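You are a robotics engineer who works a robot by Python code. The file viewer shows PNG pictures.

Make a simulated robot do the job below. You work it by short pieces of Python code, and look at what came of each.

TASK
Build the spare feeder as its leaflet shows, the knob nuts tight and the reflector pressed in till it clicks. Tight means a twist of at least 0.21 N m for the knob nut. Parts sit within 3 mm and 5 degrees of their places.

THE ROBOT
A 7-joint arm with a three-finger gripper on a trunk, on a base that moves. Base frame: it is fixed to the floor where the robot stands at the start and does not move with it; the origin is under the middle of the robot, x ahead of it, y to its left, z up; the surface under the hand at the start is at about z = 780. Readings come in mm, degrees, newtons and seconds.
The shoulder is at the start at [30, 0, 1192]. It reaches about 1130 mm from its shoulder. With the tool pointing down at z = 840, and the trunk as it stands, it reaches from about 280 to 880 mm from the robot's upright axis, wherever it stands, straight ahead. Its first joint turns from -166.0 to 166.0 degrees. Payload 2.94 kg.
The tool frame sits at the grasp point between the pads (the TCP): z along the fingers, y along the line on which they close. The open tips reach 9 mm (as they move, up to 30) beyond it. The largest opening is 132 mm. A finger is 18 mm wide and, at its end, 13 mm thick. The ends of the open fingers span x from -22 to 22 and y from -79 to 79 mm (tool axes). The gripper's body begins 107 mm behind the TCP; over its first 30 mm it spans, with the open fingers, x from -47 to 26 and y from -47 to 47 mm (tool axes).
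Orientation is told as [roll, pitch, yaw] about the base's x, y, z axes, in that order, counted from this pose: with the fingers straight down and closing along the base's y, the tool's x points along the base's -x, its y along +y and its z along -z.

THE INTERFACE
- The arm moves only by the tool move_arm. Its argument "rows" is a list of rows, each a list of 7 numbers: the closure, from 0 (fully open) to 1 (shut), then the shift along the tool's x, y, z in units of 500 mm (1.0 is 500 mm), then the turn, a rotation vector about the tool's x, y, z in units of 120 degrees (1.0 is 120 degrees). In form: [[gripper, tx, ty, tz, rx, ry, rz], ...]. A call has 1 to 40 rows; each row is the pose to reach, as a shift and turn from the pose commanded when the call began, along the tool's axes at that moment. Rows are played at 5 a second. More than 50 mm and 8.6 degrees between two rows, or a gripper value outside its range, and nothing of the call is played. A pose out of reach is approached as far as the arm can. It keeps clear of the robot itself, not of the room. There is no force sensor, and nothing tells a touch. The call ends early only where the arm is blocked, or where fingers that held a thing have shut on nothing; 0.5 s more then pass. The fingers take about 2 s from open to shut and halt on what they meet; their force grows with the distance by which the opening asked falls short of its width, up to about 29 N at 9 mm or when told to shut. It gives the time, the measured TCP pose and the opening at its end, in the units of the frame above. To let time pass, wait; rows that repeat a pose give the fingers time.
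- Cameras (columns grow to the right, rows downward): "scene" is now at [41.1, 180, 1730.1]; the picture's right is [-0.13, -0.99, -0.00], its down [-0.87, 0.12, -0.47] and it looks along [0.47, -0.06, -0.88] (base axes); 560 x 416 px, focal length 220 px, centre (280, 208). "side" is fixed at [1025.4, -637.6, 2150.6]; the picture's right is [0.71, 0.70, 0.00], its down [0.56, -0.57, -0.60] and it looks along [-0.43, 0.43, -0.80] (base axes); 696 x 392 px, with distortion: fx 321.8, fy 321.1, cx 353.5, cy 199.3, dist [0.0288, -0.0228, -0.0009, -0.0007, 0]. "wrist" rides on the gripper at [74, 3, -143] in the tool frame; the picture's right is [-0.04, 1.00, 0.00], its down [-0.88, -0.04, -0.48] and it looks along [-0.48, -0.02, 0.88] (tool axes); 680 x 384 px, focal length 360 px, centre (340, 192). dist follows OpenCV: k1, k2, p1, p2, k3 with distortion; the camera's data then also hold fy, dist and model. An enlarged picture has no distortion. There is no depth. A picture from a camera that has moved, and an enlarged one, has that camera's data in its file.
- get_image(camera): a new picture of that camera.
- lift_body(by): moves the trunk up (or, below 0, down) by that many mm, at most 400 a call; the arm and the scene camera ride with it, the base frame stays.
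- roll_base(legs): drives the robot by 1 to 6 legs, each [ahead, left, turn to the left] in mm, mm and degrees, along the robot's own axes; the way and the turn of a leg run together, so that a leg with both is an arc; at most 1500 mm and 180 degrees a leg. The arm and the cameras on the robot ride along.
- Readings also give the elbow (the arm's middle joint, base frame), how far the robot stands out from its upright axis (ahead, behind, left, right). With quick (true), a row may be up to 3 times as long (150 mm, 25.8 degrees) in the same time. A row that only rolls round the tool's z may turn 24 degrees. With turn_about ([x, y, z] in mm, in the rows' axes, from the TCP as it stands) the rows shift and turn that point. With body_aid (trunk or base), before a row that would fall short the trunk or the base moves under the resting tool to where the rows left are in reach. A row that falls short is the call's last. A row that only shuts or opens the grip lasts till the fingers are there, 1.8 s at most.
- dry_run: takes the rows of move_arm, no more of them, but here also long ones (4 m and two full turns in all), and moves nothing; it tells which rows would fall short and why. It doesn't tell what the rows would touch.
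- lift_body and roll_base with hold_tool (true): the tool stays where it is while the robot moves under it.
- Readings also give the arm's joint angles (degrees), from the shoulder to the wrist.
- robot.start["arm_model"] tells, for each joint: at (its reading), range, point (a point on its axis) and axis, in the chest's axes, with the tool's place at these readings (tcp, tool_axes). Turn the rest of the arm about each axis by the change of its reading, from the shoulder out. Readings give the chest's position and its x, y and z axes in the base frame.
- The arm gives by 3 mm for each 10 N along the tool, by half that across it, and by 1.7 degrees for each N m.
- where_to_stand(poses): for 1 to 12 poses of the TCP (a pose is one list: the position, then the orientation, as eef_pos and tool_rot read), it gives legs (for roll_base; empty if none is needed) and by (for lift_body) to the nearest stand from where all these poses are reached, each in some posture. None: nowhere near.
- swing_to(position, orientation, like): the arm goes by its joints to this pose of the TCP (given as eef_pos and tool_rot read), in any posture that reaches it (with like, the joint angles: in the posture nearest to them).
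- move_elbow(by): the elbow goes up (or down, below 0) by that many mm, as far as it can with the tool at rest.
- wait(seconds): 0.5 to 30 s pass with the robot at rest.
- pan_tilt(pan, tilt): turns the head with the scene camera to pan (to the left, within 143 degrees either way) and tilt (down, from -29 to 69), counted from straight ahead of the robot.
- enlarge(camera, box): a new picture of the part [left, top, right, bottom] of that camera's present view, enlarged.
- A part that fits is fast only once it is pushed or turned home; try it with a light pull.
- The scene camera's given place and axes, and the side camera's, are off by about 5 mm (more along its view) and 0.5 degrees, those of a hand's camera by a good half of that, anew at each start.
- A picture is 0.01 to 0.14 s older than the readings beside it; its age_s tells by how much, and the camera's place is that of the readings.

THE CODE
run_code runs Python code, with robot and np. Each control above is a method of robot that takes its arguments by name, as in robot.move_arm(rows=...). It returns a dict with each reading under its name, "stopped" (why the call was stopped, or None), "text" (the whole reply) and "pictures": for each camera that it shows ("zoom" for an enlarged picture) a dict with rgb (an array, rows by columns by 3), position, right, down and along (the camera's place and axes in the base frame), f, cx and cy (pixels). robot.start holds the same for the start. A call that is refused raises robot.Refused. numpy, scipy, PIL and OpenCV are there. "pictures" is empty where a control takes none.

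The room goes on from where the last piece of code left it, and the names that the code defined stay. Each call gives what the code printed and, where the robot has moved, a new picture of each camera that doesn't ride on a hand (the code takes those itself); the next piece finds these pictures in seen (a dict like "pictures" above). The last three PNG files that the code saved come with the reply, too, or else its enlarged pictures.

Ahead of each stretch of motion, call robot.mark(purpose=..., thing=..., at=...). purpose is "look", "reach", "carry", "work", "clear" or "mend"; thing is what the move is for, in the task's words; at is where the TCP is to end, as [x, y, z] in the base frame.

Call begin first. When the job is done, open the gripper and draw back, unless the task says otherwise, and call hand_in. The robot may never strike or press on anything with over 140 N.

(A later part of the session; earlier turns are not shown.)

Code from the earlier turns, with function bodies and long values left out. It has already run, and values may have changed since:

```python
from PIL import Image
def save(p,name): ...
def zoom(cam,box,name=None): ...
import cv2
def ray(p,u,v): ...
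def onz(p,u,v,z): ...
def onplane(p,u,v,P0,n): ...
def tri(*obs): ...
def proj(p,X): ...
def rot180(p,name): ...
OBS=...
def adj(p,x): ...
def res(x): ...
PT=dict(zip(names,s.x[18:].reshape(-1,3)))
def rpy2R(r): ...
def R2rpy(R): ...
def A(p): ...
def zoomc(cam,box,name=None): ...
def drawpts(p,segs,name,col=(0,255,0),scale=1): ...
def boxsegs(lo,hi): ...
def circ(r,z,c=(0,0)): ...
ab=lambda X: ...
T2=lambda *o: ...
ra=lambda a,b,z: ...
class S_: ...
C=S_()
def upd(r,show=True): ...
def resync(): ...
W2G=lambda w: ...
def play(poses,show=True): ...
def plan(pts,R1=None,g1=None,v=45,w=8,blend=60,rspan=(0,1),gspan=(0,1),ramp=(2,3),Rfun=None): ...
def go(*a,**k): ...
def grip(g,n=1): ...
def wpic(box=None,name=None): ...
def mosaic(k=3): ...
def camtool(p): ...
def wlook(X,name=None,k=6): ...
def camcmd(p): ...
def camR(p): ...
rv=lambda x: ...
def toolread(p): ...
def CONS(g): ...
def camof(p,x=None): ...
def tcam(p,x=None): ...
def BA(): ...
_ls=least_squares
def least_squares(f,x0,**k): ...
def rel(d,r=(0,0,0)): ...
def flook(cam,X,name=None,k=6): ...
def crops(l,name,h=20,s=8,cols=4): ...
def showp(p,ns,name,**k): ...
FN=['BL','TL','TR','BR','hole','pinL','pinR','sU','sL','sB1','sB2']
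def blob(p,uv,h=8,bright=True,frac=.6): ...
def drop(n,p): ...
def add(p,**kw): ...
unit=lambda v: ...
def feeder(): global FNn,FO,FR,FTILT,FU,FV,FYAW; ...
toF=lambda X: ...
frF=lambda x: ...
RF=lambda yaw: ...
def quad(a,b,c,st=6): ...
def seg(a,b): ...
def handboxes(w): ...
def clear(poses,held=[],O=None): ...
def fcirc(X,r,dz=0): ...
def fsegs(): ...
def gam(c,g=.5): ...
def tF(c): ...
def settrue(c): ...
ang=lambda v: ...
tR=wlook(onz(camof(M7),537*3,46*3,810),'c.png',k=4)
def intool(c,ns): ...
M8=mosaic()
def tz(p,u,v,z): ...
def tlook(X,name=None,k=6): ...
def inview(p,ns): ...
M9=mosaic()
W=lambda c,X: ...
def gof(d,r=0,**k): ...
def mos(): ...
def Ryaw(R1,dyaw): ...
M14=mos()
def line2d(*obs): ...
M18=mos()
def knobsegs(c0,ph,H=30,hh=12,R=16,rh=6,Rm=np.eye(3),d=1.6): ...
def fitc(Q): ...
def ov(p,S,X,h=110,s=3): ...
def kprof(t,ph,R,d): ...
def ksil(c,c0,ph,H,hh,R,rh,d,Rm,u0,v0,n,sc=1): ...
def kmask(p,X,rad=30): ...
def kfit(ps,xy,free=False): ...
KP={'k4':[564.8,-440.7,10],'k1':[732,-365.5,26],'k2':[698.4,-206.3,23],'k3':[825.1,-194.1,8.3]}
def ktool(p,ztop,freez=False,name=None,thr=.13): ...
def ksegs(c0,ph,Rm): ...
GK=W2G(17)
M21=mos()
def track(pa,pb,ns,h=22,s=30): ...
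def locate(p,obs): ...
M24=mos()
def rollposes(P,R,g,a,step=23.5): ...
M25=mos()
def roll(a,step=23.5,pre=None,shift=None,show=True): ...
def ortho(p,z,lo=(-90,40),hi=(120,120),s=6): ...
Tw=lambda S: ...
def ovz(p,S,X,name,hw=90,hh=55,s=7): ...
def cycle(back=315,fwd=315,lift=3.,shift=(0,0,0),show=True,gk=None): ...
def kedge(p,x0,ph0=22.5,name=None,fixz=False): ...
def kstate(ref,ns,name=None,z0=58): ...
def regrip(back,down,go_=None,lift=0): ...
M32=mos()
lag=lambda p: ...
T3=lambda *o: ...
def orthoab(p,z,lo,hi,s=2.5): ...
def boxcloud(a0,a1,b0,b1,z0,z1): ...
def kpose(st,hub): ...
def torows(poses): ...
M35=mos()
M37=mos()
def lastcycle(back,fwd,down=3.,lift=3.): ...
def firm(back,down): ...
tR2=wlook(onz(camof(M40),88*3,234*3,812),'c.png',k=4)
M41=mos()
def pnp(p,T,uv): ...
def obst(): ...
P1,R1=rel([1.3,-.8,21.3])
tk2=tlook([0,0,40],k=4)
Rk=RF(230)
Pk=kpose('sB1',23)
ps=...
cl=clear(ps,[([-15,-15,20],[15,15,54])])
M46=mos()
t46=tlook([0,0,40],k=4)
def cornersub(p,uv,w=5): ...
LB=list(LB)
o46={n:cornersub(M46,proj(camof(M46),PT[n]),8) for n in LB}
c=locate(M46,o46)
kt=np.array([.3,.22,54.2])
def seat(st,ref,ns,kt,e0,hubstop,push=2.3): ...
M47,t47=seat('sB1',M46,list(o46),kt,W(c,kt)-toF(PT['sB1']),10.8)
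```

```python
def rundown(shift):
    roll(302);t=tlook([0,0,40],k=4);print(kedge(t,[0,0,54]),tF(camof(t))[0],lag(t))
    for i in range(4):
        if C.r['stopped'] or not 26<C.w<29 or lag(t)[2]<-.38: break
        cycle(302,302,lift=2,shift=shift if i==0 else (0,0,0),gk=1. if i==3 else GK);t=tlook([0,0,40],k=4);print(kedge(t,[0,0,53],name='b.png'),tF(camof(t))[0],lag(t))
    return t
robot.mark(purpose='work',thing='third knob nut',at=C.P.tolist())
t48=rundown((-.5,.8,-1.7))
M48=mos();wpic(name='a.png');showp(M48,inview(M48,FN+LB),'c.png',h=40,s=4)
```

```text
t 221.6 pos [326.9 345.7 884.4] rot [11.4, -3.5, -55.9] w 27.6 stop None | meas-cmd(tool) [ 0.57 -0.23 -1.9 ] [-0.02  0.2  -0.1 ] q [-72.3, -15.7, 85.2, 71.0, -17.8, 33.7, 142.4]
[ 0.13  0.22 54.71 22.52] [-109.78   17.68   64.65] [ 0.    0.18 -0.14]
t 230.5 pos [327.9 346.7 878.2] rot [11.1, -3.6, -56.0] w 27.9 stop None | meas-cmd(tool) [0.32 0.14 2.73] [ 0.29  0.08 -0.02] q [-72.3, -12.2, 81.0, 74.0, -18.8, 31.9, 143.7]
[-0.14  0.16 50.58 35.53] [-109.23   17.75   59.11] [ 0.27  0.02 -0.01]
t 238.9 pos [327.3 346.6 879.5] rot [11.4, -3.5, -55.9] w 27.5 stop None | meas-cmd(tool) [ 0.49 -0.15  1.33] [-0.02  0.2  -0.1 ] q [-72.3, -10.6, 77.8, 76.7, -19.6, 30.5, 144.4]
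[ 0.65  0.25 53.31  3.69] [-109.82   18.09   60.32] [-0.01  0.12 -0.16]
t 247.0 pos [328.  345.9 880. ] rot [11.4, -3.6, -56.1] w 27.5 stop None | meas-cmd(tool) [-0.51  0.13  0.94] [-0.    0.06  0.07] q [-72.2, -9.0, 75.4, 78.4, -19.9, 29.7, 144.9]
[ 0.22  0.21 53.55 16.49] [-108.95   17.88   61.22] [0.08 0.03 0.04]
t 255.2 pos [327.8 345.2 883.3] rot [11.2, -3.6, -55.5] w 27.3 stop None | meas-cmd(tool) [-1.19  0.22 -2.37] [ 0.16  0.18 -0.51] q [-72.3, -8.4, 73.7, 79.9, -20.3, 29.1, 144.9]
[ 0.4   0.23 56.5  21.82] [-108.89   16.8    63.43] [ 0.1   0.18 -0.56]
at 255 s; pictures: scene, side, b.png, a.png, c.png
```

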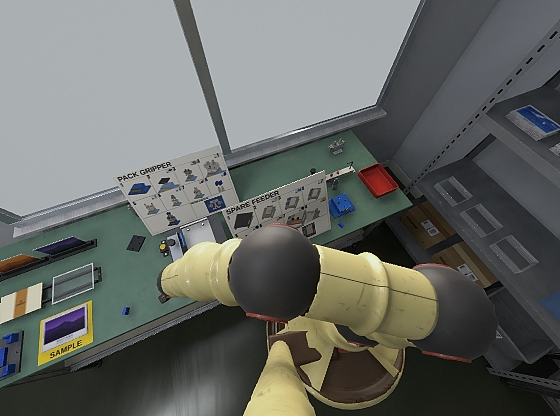

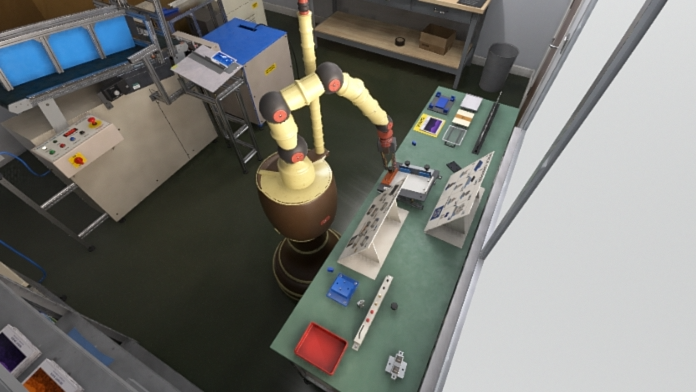

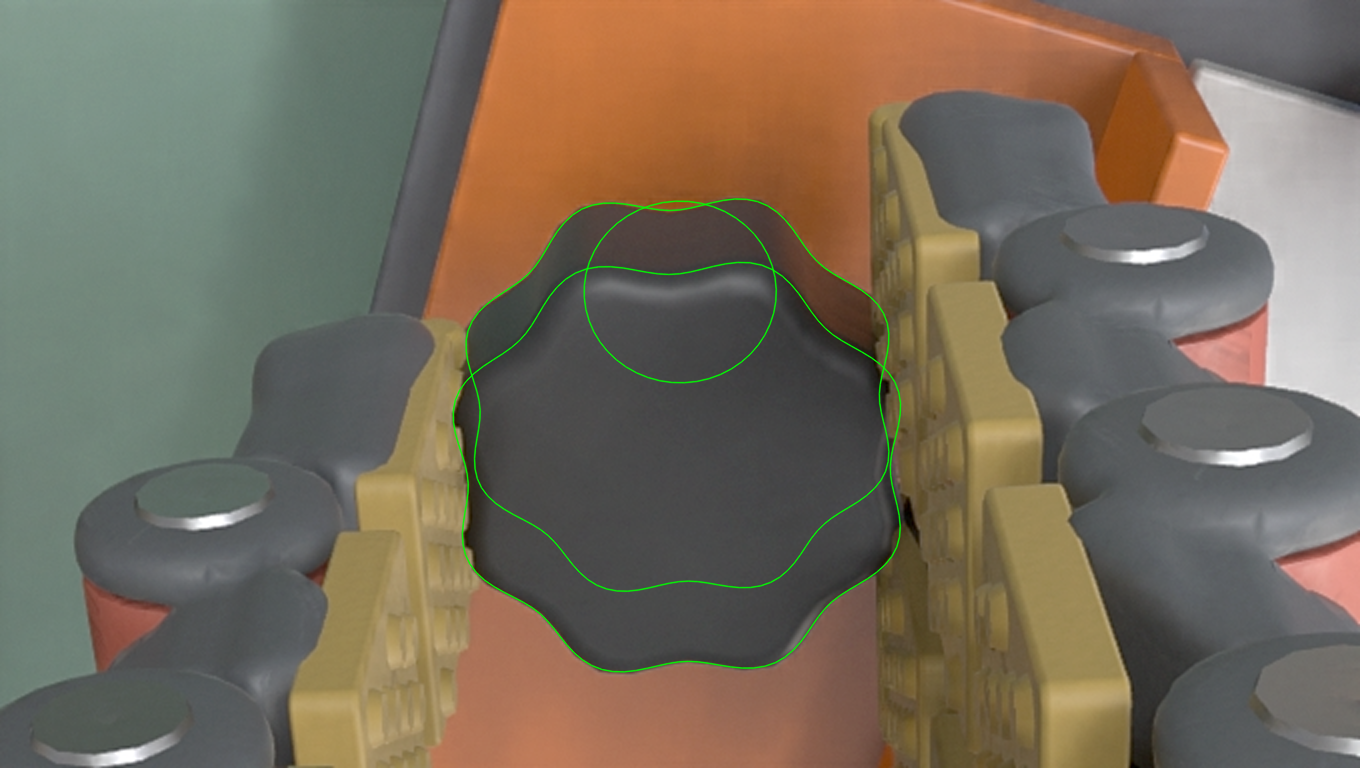

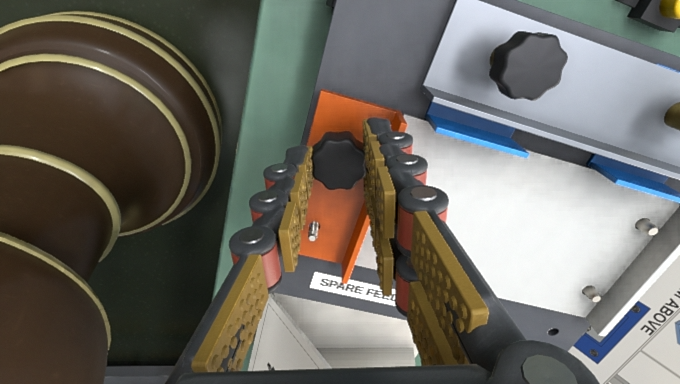

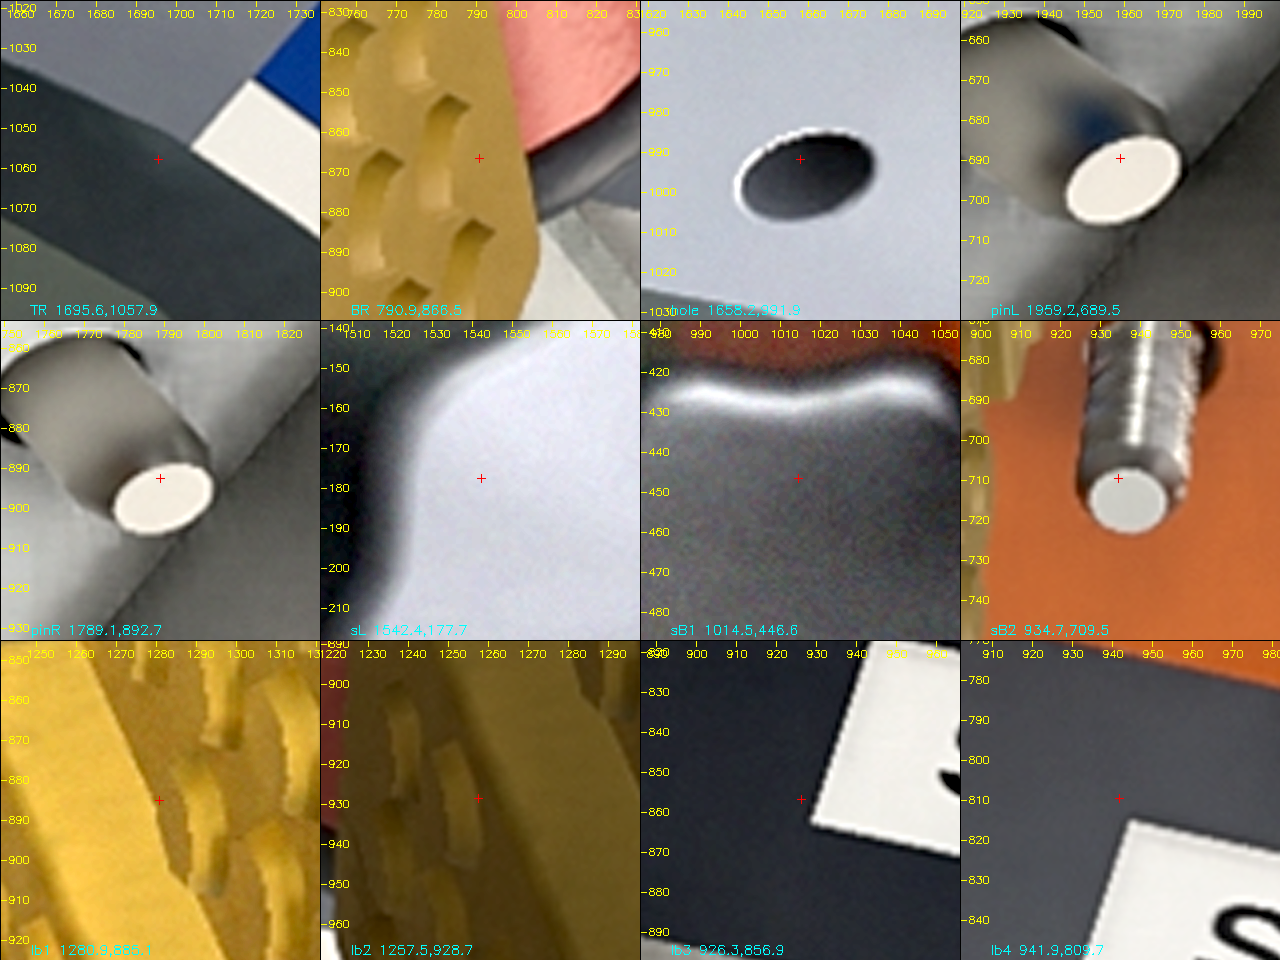

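```python
o48=dict(hole=(1659,995.8),pinL=(1960,695),pinR=(1790,898),sB2=(937.2,715),lb3=(928.5,862.8),lb4=(944.5,814.8));c=locate(M48,o48);add(M48,**o48);print(W(c,kedge(t48,[0,0,56])[:3]))
kx=np.array(KP['k3'][:2]);Rk=rpy2R([0,0,45]);g0=C.g;C.g=W2G(35)
_ob3=obst
def obst():
    O=_ob3();O['built']=np.vstack([O['built'],seg(frF([-81,44,26]),frF([-81,-70,26]))]);return O
ps=plan([C.P+FNn*65,ra(690,170,990),ra(715,-250,960),np.r_[kx,915],np.r_[kx,854]],Rk,g1=W2G(40),blend=[30,90,80,30],rspan=(.06,.85),gspan=(.5,.52),ramp=(2,5));cl=clear(ps);print(len(ps),cl);C.g=g0
assert cl['L1'][0]>30 and cl['L2'][0]>30 and cl['clutter'][0]>15
robot.mark(purpose='clear',thing='third knob nut',at=(C.P+FNn*45).tolist())
grip(W2G(35))
robot.mark(purpose='reach',thing='fourth knob nut',at=[*kx.tolist(),833])
play(ps)
tk=tlook([0,0,50],k=4);zt=(camof(tk)['tP'][2]+C.P[2])/2-779.2;print(zt,kedge(tk,[0,0,zt],name='a.png'));kh=kedge(tk,[0,0,zt],fixz=True);print(kh);s49=flook('scene',[450,363,840],'c.png',k=5);print(toolread(tk)[0]-C.P)
```

```text
located ['hole', 'pinL', 'pinR', 'sB2', 'lb3', 'lb4'] res 1.6 [-109.77   17.91   63.15] [ -0.08   0.19 -71.44] cmd [-109.46   18.21   61.34] act-cmd [-0.31 -0.3   1.81]
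[-109.81   18.53    6.65]
26 {'L1': (62, 13, 2), 'L2': (72, 12.5, 5), 'feeder': (39, -0.5, 6), 'studs': (26, -0.5, 6), 'clutter': (23, 25, 5), 'built': (13, -0.5, 5)}
t 256.7 pos [328.1 344.5 881.8] rot [11.3, -3.6, -56.0] w 34.7 stop None | meas-cmd(tool) [-1.84 -0.22 -0.88] [ 0.09  0.08 -0.02] q [-72.3, -9.8, 76.3, 78.0, -19.8, 30.1, 144.7]
t 263.1 pos [ 825.1 -195.5  852. ] rot [0.0, 0.1, 45.0] w 40.1 stop None | meas-cmd(tool) [ 0.99 -0.99  2.  ] [ 0.   0.1 -0. ] q [7.0, 34.1, 46.9, 50.3, 0.0, 48.5, -51.9]
73.66755634194487 [ 0.03  0.8  73.8   7.8 ]
[ 0.11  0.82 73.67  7.75]
[ 0.38 -0.85 -2.26]
at 263 s; pictures: scene, side, a.png, c.png
```

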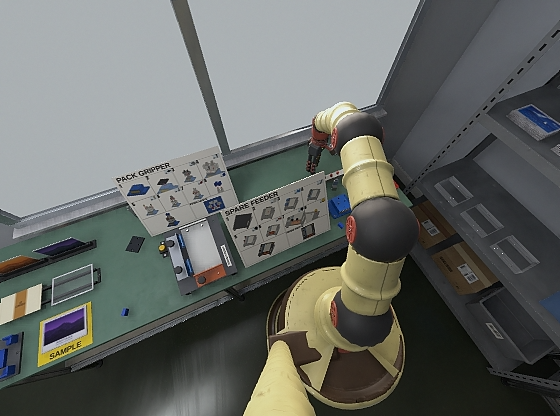

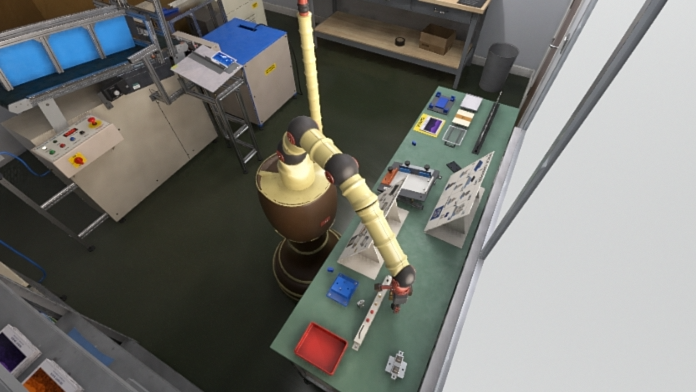

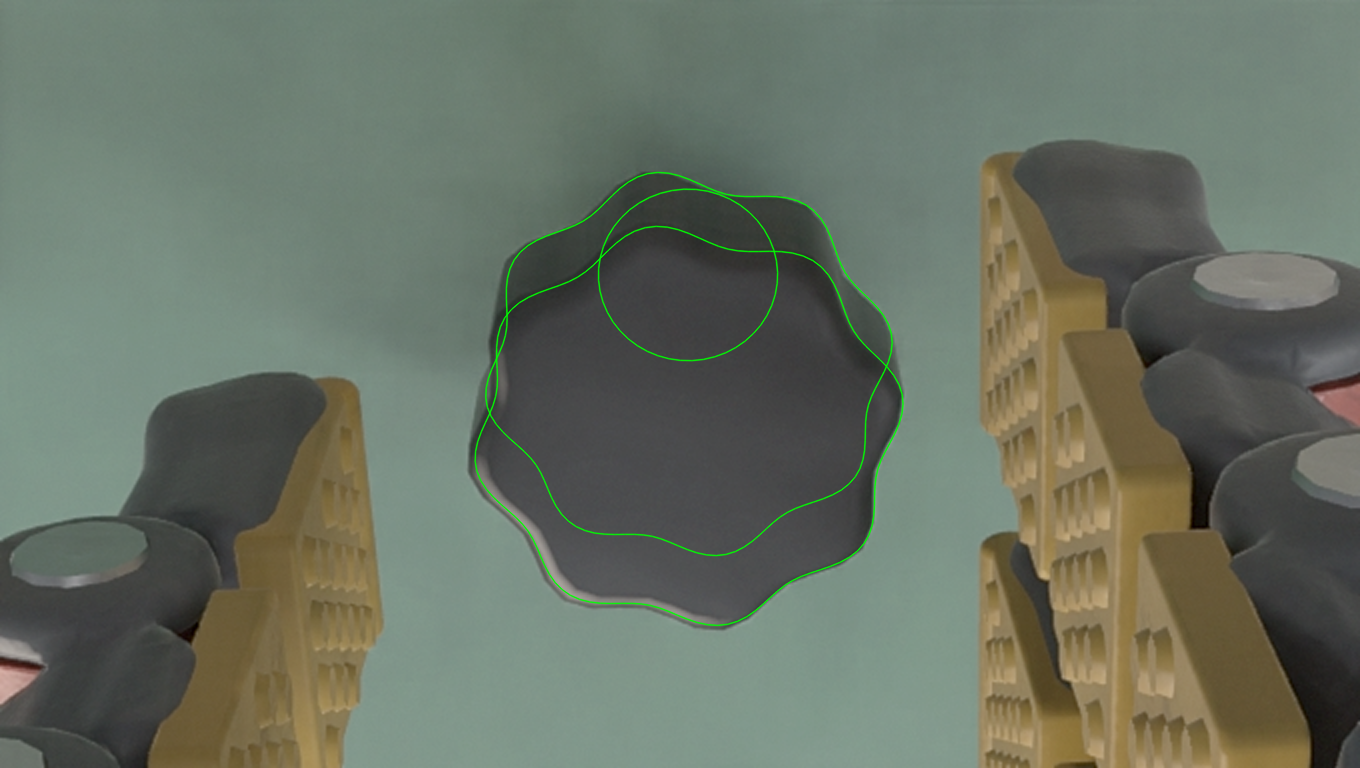

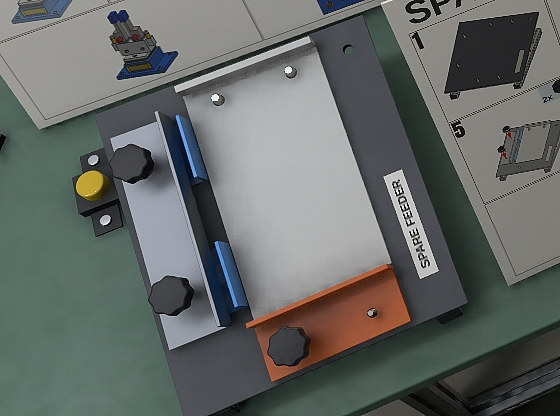

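```python
P1,R1=rel([.2,.5,19.6])
ps=plan([P1],R1,v=20);play(ps+[(P1,R1,GK)])
tk2=tlook([0,0,40],k=4);kt=kedge(tk2,[0,0,54],10,fixz=True);print(kt,kedge(tk2,[0,0,54],10))
assert 26<C.w<29 and np.hypot(*kt[:2])<1.6
_ob4=obst
def obst():
    O=_ob4();O['built']=np.vstack([O['built'],fcirc(frF([*toF(PT['sB1'])[:2],40]),15),fcirc(frF([*toF(PT['sB1'])[:2],30]),15)]);return O
kt=kt[:3];OFF=np.array([-.7,.4,-.8])
Rk=RF(222);Pk=kpose('sB2',23)
ps=plan([C.P+[0,0,85],ra(705,-230,975),ra(685,195,1000),Pk+FNn*70,Pk],Rk,blend=[35,70,90,32],rspan=(.06,.93),w=7.1,Rfun=Ryaw(Rk,193),ramp=(2,5));cl=clear(ps,[([-15,-15,20],[15,15,54])]);print(len(ps),cl)
assert cl['L1'][0]>30 and cl['L2'][0]>30 and cl['clutter'][0]>12 and cl['built'][0]>10
robot.mark(purpose='carry',thing='fourth knob nut',at=kpose('sB2',11).tolist())
play(ps)
M50=mos();wpic(name='a.png');t50=tlook([0,0,40],k=4);print(kedge(t50,[0,0,54],10));drawpts(gam(camof(t50),.7),fsegs()+[fcirc(PT['sB2'],3,-13.2)],'b.png',scale=2);showp(M50,inview(M50,FN+LB),'c.png',h=40,s=4);print(tF(camof(M50)),toF(C.P))
```

```text
t 265.0 pos [ 824.3 -192.6  833.6] rot [0.0, 0.1, 45.0] w 27.5 stop None | meas-cmd(tool) [-0.69  1.13  0.8 ] [ 0.   0.1 -0. ] q [6.9, 35.8, 47.0, 49.7, -0.1, 47.3, -51.8]
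[ 0.64  0.32 54.    8.85] [ 0.11  0.45 55.55  8.3 ]
30 {'L1': (64, 21, 7), 'L2': (76, 13, 9), 'feeder': (24, 29, 9), 'studs': (5, 29, 9), 'clutter': (24, -0.5, 5), 'built': (7, 29, 9)}
Traceback (most recent call last):
  File "code94", line 12, in <module>
    assert cl['L1'][0]>30 and cl['L2'][0]>30 and cl['clutter'][0]>12 and cl['built'][0]>10
           ^^^^^^^^^^^^^^^^^^^^^^^^^^^^^^^^^^^^^^^^^^^^^^^^^^^^^^^^^^^^^^^^^^^^^^^^^^^^^^^
AssertionError
at 265 s; pictures: scene, side, 750_zoom.png
```

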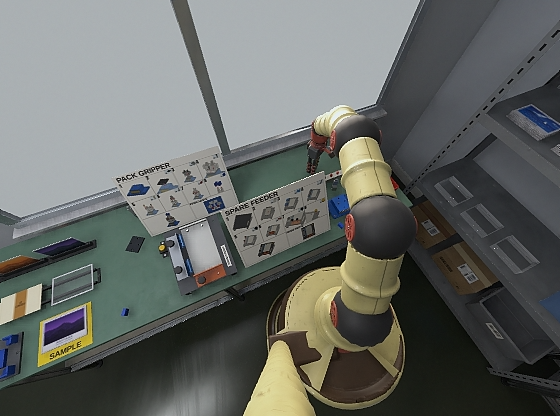

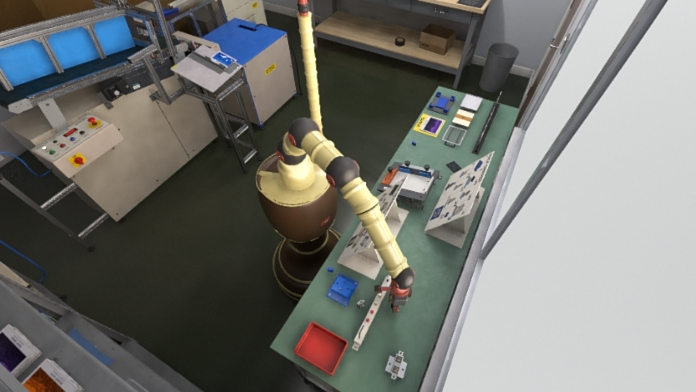

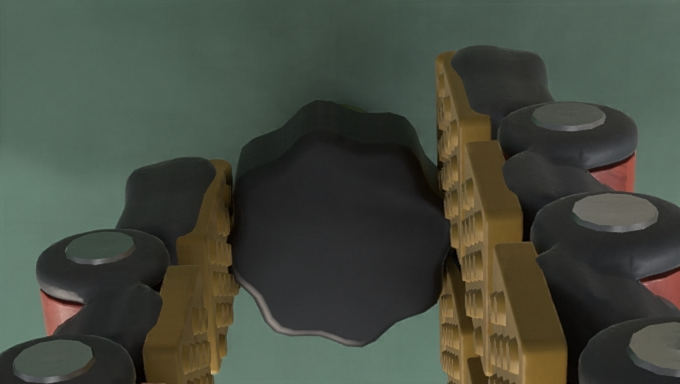

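```python
robot.mark(purpose='carry',thing='fourth knob nut',at=kpose('sB2',11).tolist())
play(ps)
M50=mos();wpic(name='a.png');t50=tlook([0,0,40],k=4);print(kedge(t50,[0,0,54],10));drawpts(gam(camof(t50),.7),fsegs()+[fcirc(PT['sB2'],3,-13.2)],'b.png',scale=2);showp(M50,inview(M50,FN+LB),'c.png',h=40,s=4);print(tF(camof(M50)),toF(C.P))
```

```text
t 271.6 pos [341.7 285.  896.9] rot [7.9, 9.0, -121.0] w 27.5 stop None | meas-cmd(tool) [-0.03  0.04  0.04] [ 0.18  0.14 -0.03] q [-67.7, -8.5, 62.7, 97.4, -24.7, 22.4, -148.2]
[ 0.45  0.26 54.41  8.67]
(array([-109.96,  -45.45,   77.35]), array([  -0.23,    0.08, -137.94])) [-109.56  -44.48   77.8 ]
at 272 s; pictures: scene, side, a.png, b.png, c.png
```

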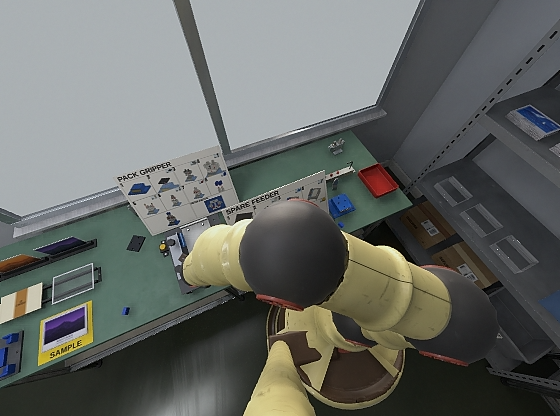

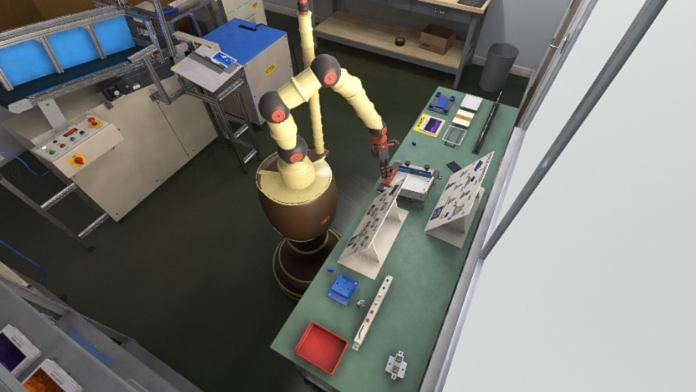

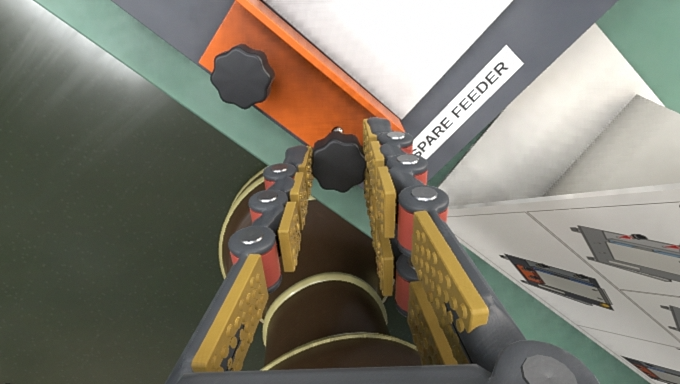

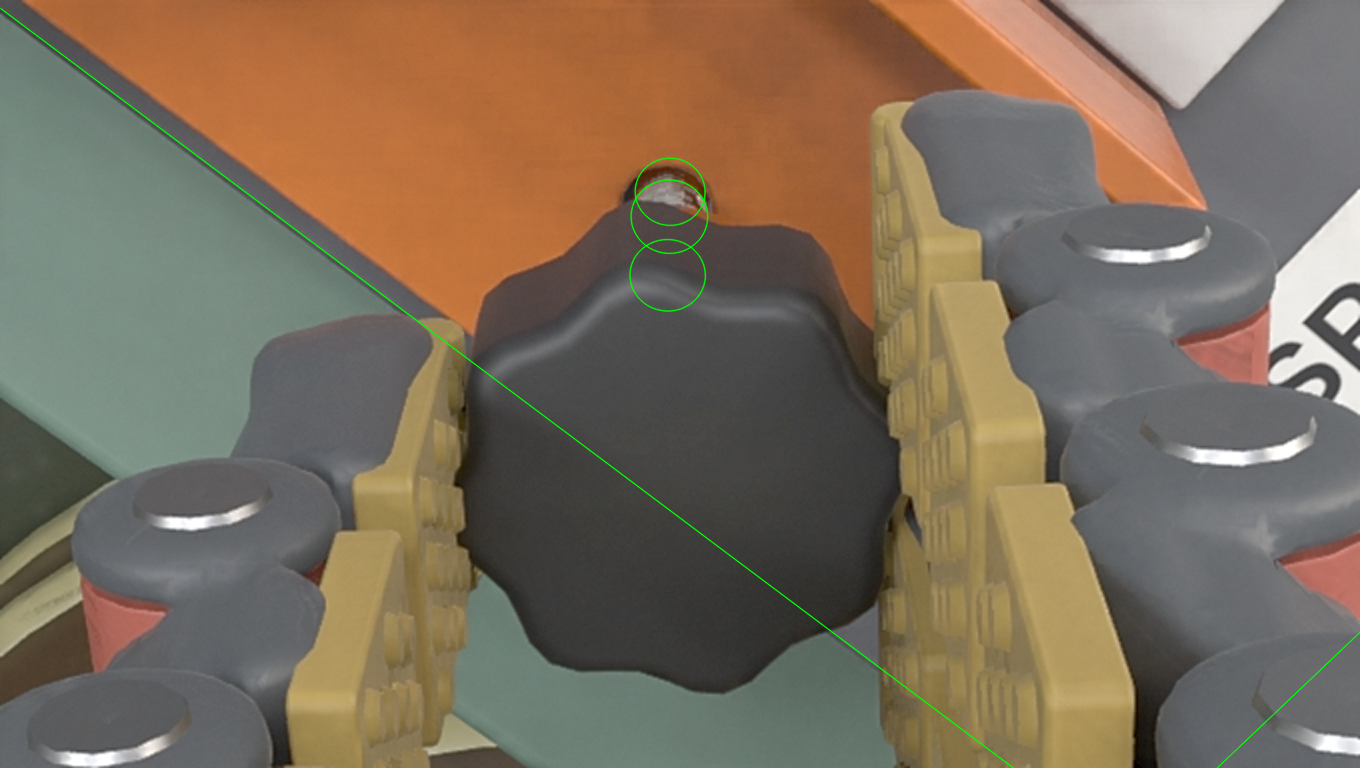

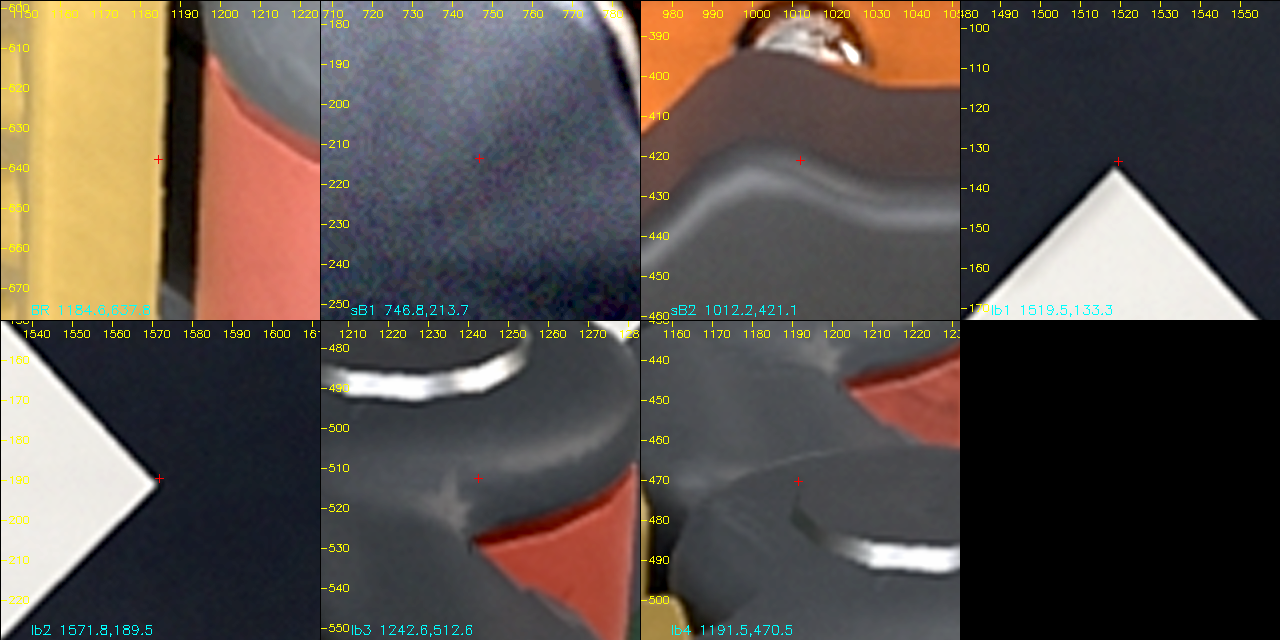

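```python
PT['oc']=onplane(camof(t47),131,95,frF([0,0,6]),FNn);OBS['oc']=[(t47,131,95)]
o50={n:cornersub(M50,proj(camof(M50),PT[n]),7) for n in('lb1','lb2','oc')};crops([(M50,o50[n],n) for n in o50],'b.png',h=30,s=4,cols=3);print(o50['oc']-proj(camof(M50),PT['oc']))
c=locate(M50,o50);add(M50,**o50);kt=np.array([.45,.22,54.4]);e=W(c,kt)-toF(PT['sB2']);print('hub-stud',e)
assert np.abs(o50['oc']-proj(camof(M50),PT['oc'])).max()<2.5
M51,t51=seat('sB2',M50,list(o50),kt,e,10.8)
```

```text
[-0. -0.]
located ['lb1', 'lb2', 'oc'] res 0.6 [-109.77  -45.43   77.43] [  -0.24    0.09 -137.88] cmd [-109.56  -44.48   77.8 ] act-cmd [-0.2  -0.95 -0.37]
hub-stud [ 0.2  -1.18  3.76]
t 272.2 pos [343.2 286.  893.6] rot [7.9, 9.0, -121.0] w 27.5 stop None | meas-cmd(tool) [0.75 0.81 1.16] [ 0.18  0.14 -0.03] q [-67.8, -8.1, 62.9, 97.0, -24.9, 22.3, -147.9]
located ['lb1', 'lb2', 'oc'] res 0.6 [-109.41  -44.02   74.83] [  -0.22   -0.01 -137.89] cmd [-109.66  -43.9    75.34] act-cmd [ 0.25 -0.13 -0.51]
hub-stud [0.5  0.15 1.17]
t 273.3 pos [343.1 285.7 884.8] rot [7.9, 9.0, -121.1] w 27.5 stop None | meas-cmd(tool) [-0.63 -0.2  -2.2 ] [0.16 0.13 0.07] q [-67.6, -7.1, 63.7, 96.1, -25.8, 21.4, -147.1]
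located ['lb1', 'lb2', 'oc'] res 0.7 [-109.95  -44.35   65.29] [  -0.24    0.03 -137.91] cmd [-109.96  -43.99   63.41] act-cmd [ 0.01 -0.36  1.88]
knob in tool [ 0.54  0.25 54.62  8.42] hub [-109.51  -43.99   10.66]
at 273 s; pictures: scene, side, b.png, a.png
```

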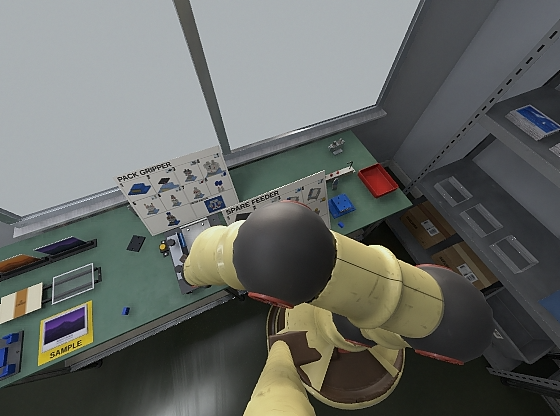

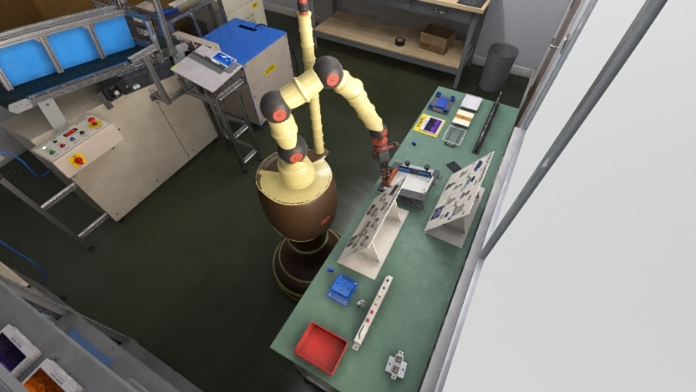

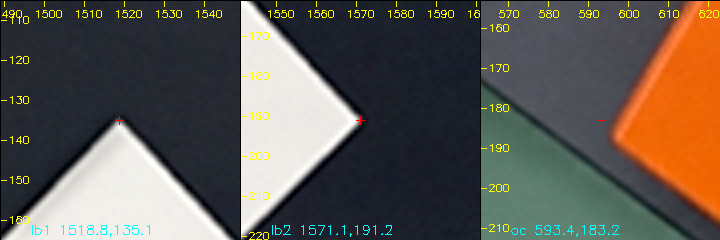

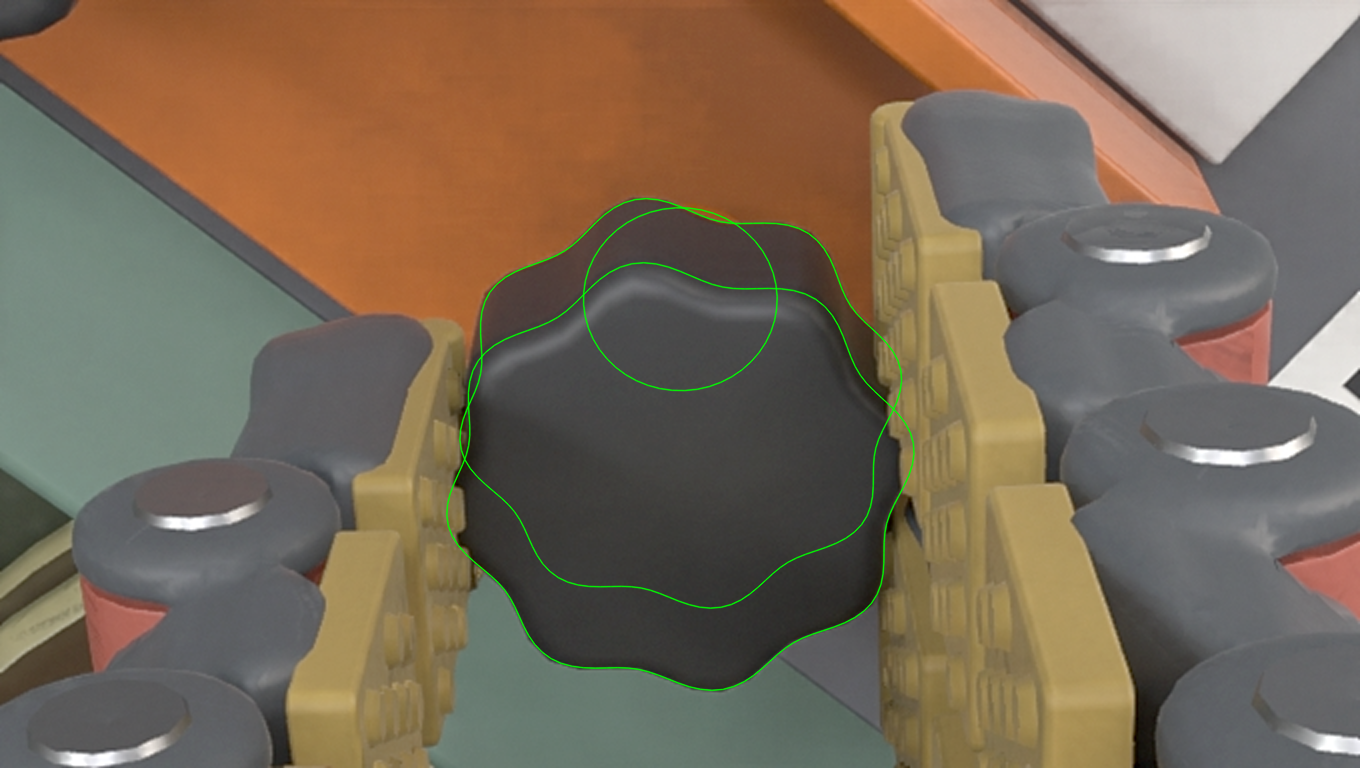

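```python
del OBS['oc']
cl=clear([(C.P-FNn*3,C.R@rv([0,0,a]),W2G(38)) for a in range(0,316,15)]);print(cl)
assert cl['L1'][0]>30 and cl['built'][0]>=3
robot.mark(purpose='work',thing='fourth knob nut',at=C.P.tolist())
t52=rundown((.35,.3,-1.9))
M52=mos();wpic(name='a.png');showp(M52,inview(M52,FN+LB),'c.png',h=40,s=4)
```

```text
{'L1': (67, 3, 3), 'L2': (274, 18.5, 5), 'feeder': (30, 6.5, 5), 'studs': (22, 8, 6), 'clutter': (503, 3, 3), 'built': (4, 9.5, 6)}
t 276.5 pos [344.8 285.9 883.2] rot [11.7, -1.8, -63.8] w 27.5 stop None | meas-cmd(tool) [-0.67  0.61 -0.28] [ 0.08  0.27 -0.03] q [-67.5, -29.2, 94.8, 74.3, -16.7, 33.4, 144.7]
[ 0.51  0.27 54.69  8.39] [-109.58  -44.69   63.88] [0.13 0.21 0.02]
t 285.0 pos [344.9 285.9 880.2] rot [11.6, -2.0, -64.0] w 27.9 stop None | meas-cmd(tool) [-0.84 -0.31  0.77] [0.19 0.04 0.12] q [-67.4, -23.6, 88.7, 78.3, -18.4, 30.2, 146.8]
[ 0.25  0.24 51.61 21.04] [-109.57  -44.15   60.71] [0.22 0.02 0.11]
t 293.2 pos [344.6 286.3 880.7] rot [11.7, -2.0, -64.0] w 27.9 stop None | meas-cmd(tool) [-0.37 -0.3   0.25] [0.09 0.04 0.12] q [-67.5, -21.9, 86.3, 80.0, -19.0, 29.3, 147.6]
[-0.31  0.19 52.96 33.44] [-109.61  -43.64   61.24] [0.15 0.03 0.1 ]
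t 301.5 pos [344.9 287.4 878.6] rot [11.7, -1.8, -63.6] w 27.9 stop None | meas-cmd(tool) [0.56 0.02 2.43] [ 0.08  0.32 -0.23] q [-67.4, -21.6, 85.9, 80.6, -19.1, 28.5, 147.4]
[-0.31  0.2  52.67  0.55] [-109.18  -43.85   59.76] [ 0.12  0.25 -0.19]
t 309.5 pos [345.1 286.9 880.2] rot [12.0, -2.3, -63.4] w 27.6 stop None | meas-cmd(tool) [-0.03  0.3   0.87] [-0.23 -0.13 -0.52] q [-67.6, -20.7, 84.5, 81.4, -20.1, 28.4, 148.1]
[ 0.64  0.17 54.99  7.26] [-109.1   -43.8    61.16] [-0.11 -0.11 -0.49]
at 310 s; pictures: scene, side, b.png, a.png, c.png
```

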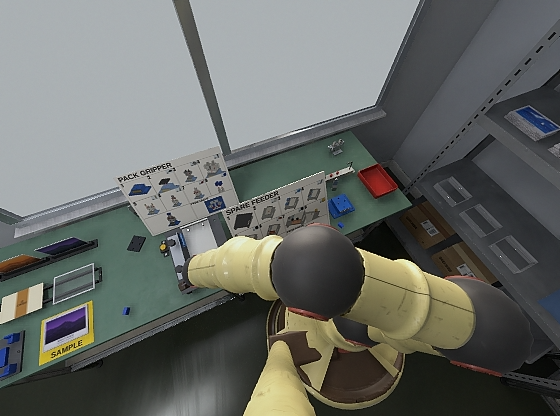

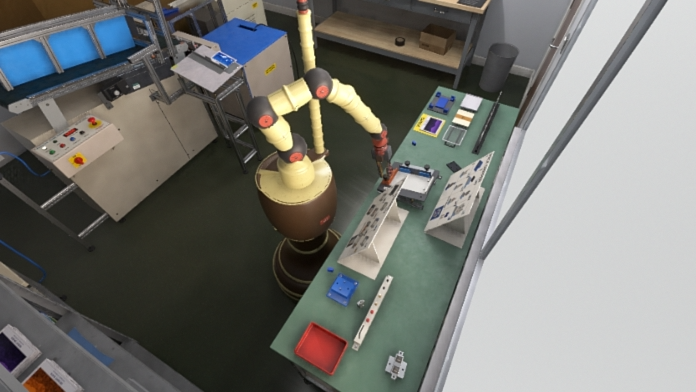

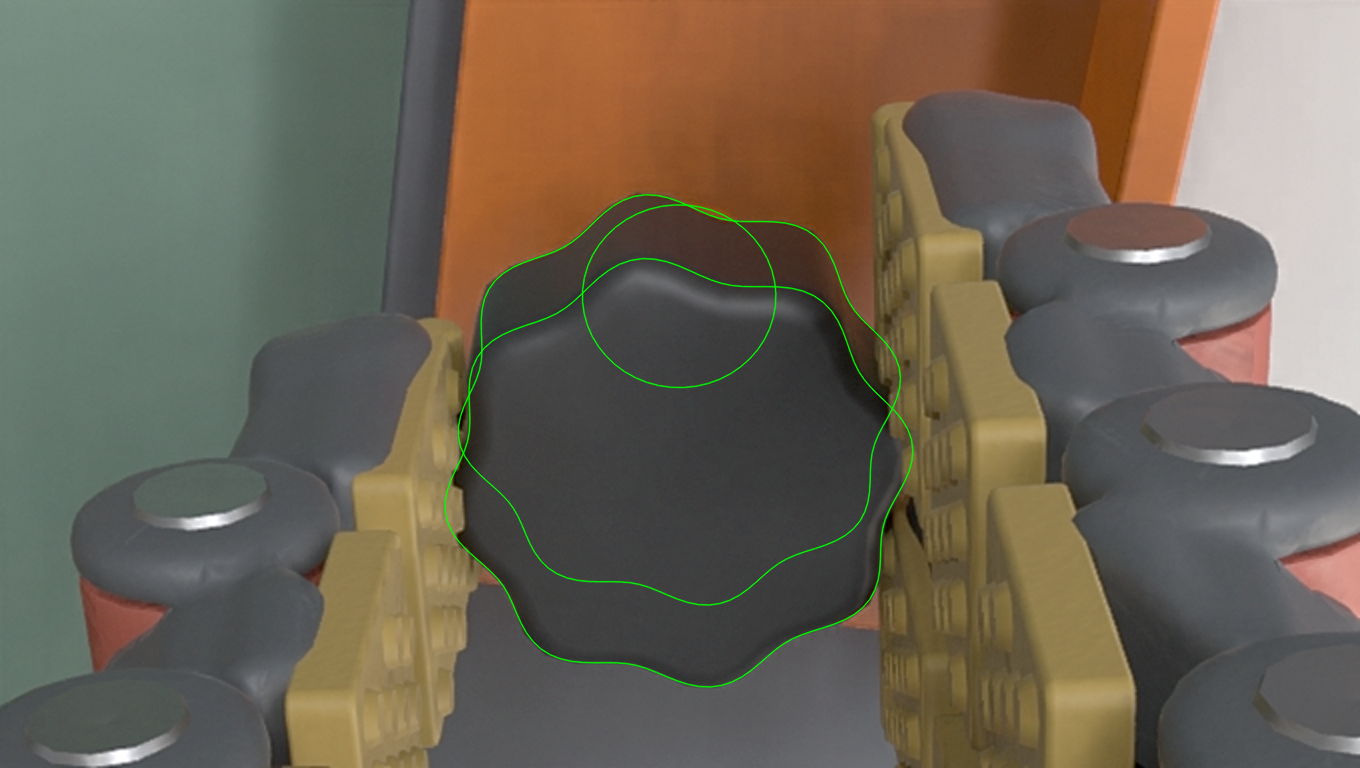

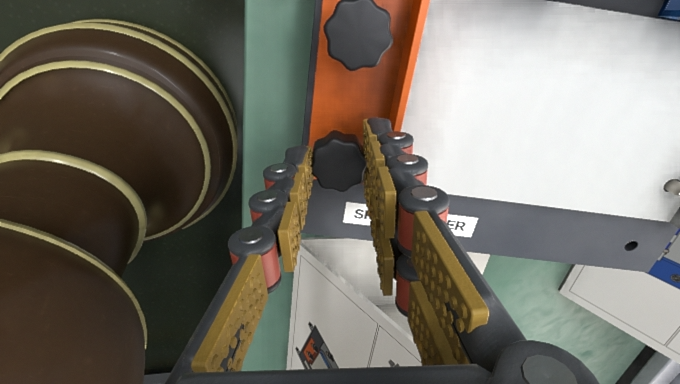

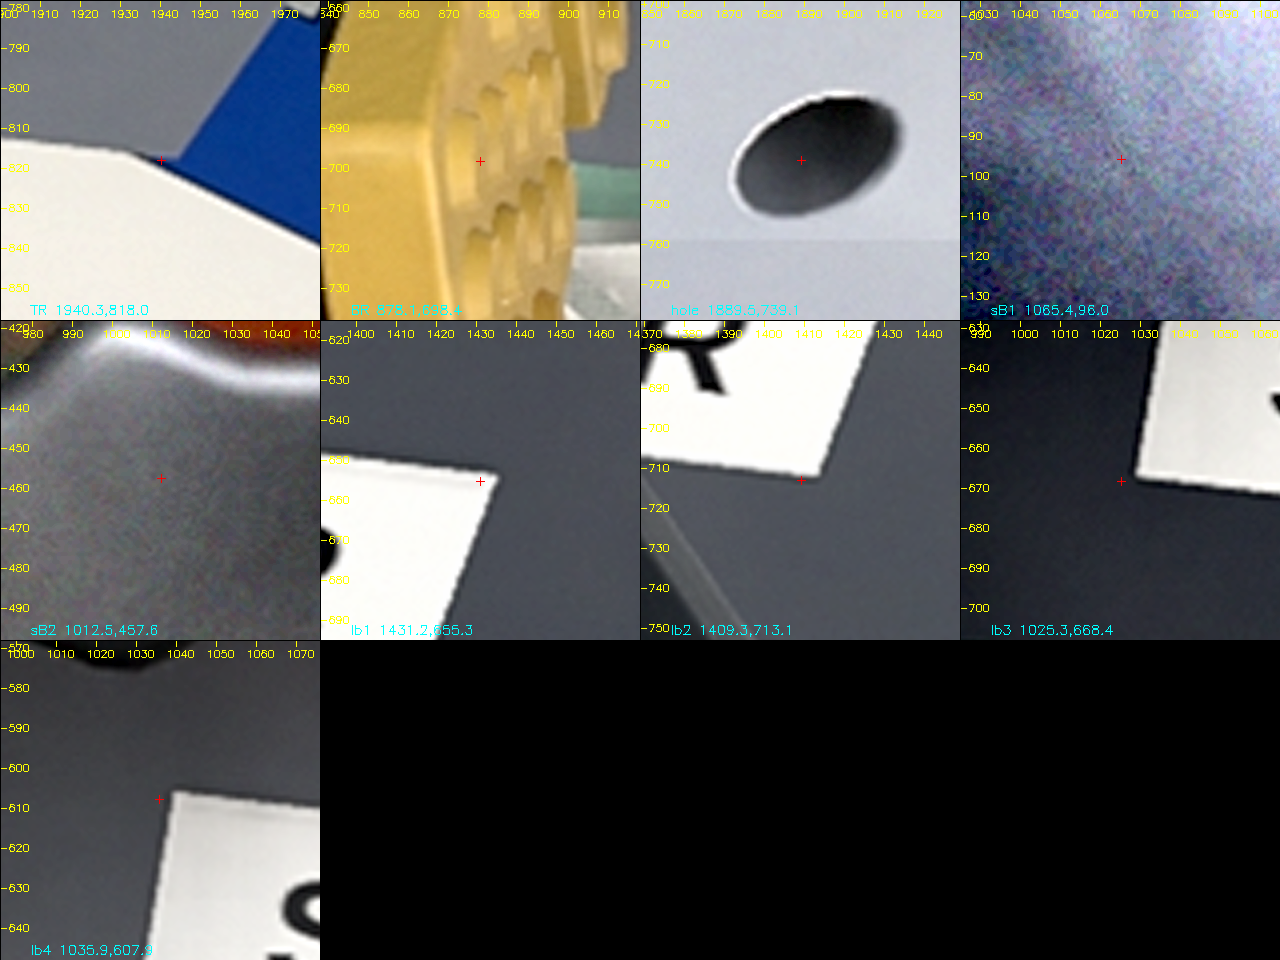

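```python
o52={n:cornersub(M52,proj(camof(M52),PT[n])+[4,-1],6) for n in LB};o52.update(hole=(1893,737.3),TR=(1943.3,818));c=locate(M52,o52);add(M52,**o52);print(W(c,kedge(t52,[0,0,55],10)[:3]))
BA();feeder()
def ymask(p):
    a=np.asarray(p['rgb']).astype(float);return (a[...,0]-a[...,2])/(a[...,0]+a[...,2]+20)
def capout(c,X,Rm,R=11,H=11,ch=1.2):
    return cv2.convexHull(proj(c,np.vstack([circ(R,0),circ(R,H-ch),circ(R-.3*ch,H-.3*ch),circ(R-ch,H)])@Rm.T+X).astype(np.float32))
def ycont(p,X):
    c=camof(p);m=(ymask(p)>.17).astype(np.uint8);n,l=cv2.connectedComponents(m);u,v=proj(c,X).astype(int);k=l[v,u]
    cs=max(cv2.findContours((l==k).astype(np.uint8),cv2.RETR_EXTERNAL,cv2.CHAIN_APPROX_NONE)[0],key=len)[:,0]+.5
    return c,cs[::max(1,len(cs)//50)]
X0=T3((tR,322,186),(tR2,352,200))[0];print(X0)
D=[ycont(p,X0) for p in(tR,tR2,M8,M41,M21,M32)]
def f(x): return np.concatenate([[cv2.pointPolygonTest(h,tuple(map(float,q)),True)*np.linalg.norm(c['position']-X0)/c['f'] for q in cs] for c,cs in D for h in[capout(c,x[:3],np.eye(3),x[3],x[4])]])
s=_ls(f,np.r_[X0-[0,0,5],11,11],loss='soft_l1',f_scale=.4,diff_step=[1e-4,1e-4,5e-5,3e-3,3e-3]);print(s.x,s.fun.std(),toF(s.x[:3]),ab(s.x[:3]));RX=s.x
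print('hole r',[np.linalg.norm(onplane(camof(M9),u,v,FO,FNn)-PT['hole']) for u,v in[(369.5,590),(412,600),(386,577.5),(397,614)]])
```

```text
located ['lb1', 'lb2', 'lb3', 'lb4', 'hole', 'TR'] res 1.3 [-109.94  -44.22   61.32] [  0.11  -0.11 -79.48] cmd [-109.61  -43.69   61.51] act-cmd [-0.33 -0.54 -0.18]
[-109.76  -43.65    6.31]
rms 0.38 max 2.5 he [ 1.83  0.87 -1.82  0.02 -0.    0.03] +- [0.27 0.25 0.69 0.04 0.05 0.05]
yaw 16.330278372249055 tilt 11.97796949727715 [447.54 362.36 843.7 ]
BL [292.   436.57 816.44] [-131.26  114.95   -0.02]
TL [538.42 508.73 870.89] [131.22 114.9   -0.04]
TR [603.11 288.18 870.99] [ 131.3  -114.94    0.04]
BR [356.63 215.98 816.47] [-131.26 -114.92    0.02]
hole [573.74 301.45 865.77] [106.3  -93.94   0.02]
pinL [538.08 407.74 877.19] [104.43  18.09  12.09]
pinR [555.59 348.26 877.2 ] [104.51 -43.92  12.08]
sU [486.15 465.69 876.78] [71.54 88.3  18.64]
sL [382.73 435.14 854.51] [-38.58  88.07  19.24]
sB1 [335.71 348.52 839.77] [-109.6    18.16   19.24]
sB2 [353.2  289.1  839.79] [-109.53  -43.78   19.24]
[506.07 540.67 795.62]
[505.93 540.97 790.2   12.28  11.08] 103.8134477071072 [ 92.84 154.98 -74.38] [638.08 376.12 790.2 ]
hole r [np.float64(4.484586325068048), np.float64(4.54324953842222), np.float64(4.3854978252285655), np.float64(4.821908238343374)]
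at 310 s; pictures: none, as the robot has not moved
```

```python
for c,cs in D: print(cs.min(0),cs.max(0),proj(c,X0))
def ycont(p,X):
    c=camof(p);a=np.asarray(p['rgb']).astype(float);m=((ymask(p)>.17)&(a[...,1]>.66*a[...,0])).astype(np.uint8);n,l,st,ce=cv2.connectedComponentsWithStats(m);uv=proj(c,X)
    k=min([i for i in range(1,n) if st[i,4]>2500],key=lambda i:np.linalg.norm(ce[i]-uv))
    cs=max(cv2.findContours((l==k).astype(np.uint8),cv2.RETR_EXTERNAL,cv2.CHAIN_APPROX_NONE)[0],key=len)[:,0]+.5
    return c,cs[::max(1,len(cs)//50)]
PS=(tR,tR2,M8,M41,M21,M24,M9,M18);D=[ycont(p,X0) for p in PS]
for c,cs in D: print(cs.min(0),cs.max(0),proj(c,X0))
s=_ls(f,np.r_[X0-[0,0,5],11,11],loss='soft_l1',f_scale=.4,diff_step=[1e-4,1e-4,5e-5,3e-3,3e-3]);print(s.x,s.fun.std(),toF(s.x[:3]),ab(s.x[:3]));RX=s.x
S=[circ(RX[3],0)+RX[:3],circ(RX[3],RX[4]-1)+RX[:3]]
Image.fromarray(np.vstack([np.hstack([ov(tR,S,RX[:3],170,2),ov(tR2,S,RX[:3],170,2)]),np.hstack([ov(M21,S,RX[:3],100,3),ov(M18,S,RX[:3],100,3)])])).save('a.png')
```

```text
[209.5  85.5] [430.5 284.5] [320.56 186.55]
[257.5 122.5] [447.5 277.5] [350.75 199.82]
[1642.5   98.5] [1859.5  284.5] [1750.62  190.61]
[103.5 738.5] [268.5 869.5] [184.19 804.17]
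[0.5 0.5] [2039.5 1151.5] [848.45  74.2 ]
[1132.5   17.5] [1248.5  137.5] [1188.44   78.23]
[209.5  85.5] [430.5 284.5] [320.56 186.55]
[257.5 122.5] [447.5 277.5] [350.75 199.82]
[1642.5   98.5] [1859.5  284.5] [1750.62  190.61]
[103.5 738.5] [268.5 869.5] [184.19 804.17]
[795.5  15.5] [897.5 127.5] [848.45  74.2 ]
[787.5  26.5] [893.5 141.5] [840.36  87.74]
[1382.5  347.5] [1487.5  447.5] [1431.75  397.76]
[1308.5  533.5] [1401.5  620.5] [1352.38  577.36]
[505.99 541.1  790.01  12.1   11.57] 0.2666330246281759 [ 92.89 155.09 -74.58] [638.18 376.23 790.01]
at 310 s; pictures: o.png, a.png
```

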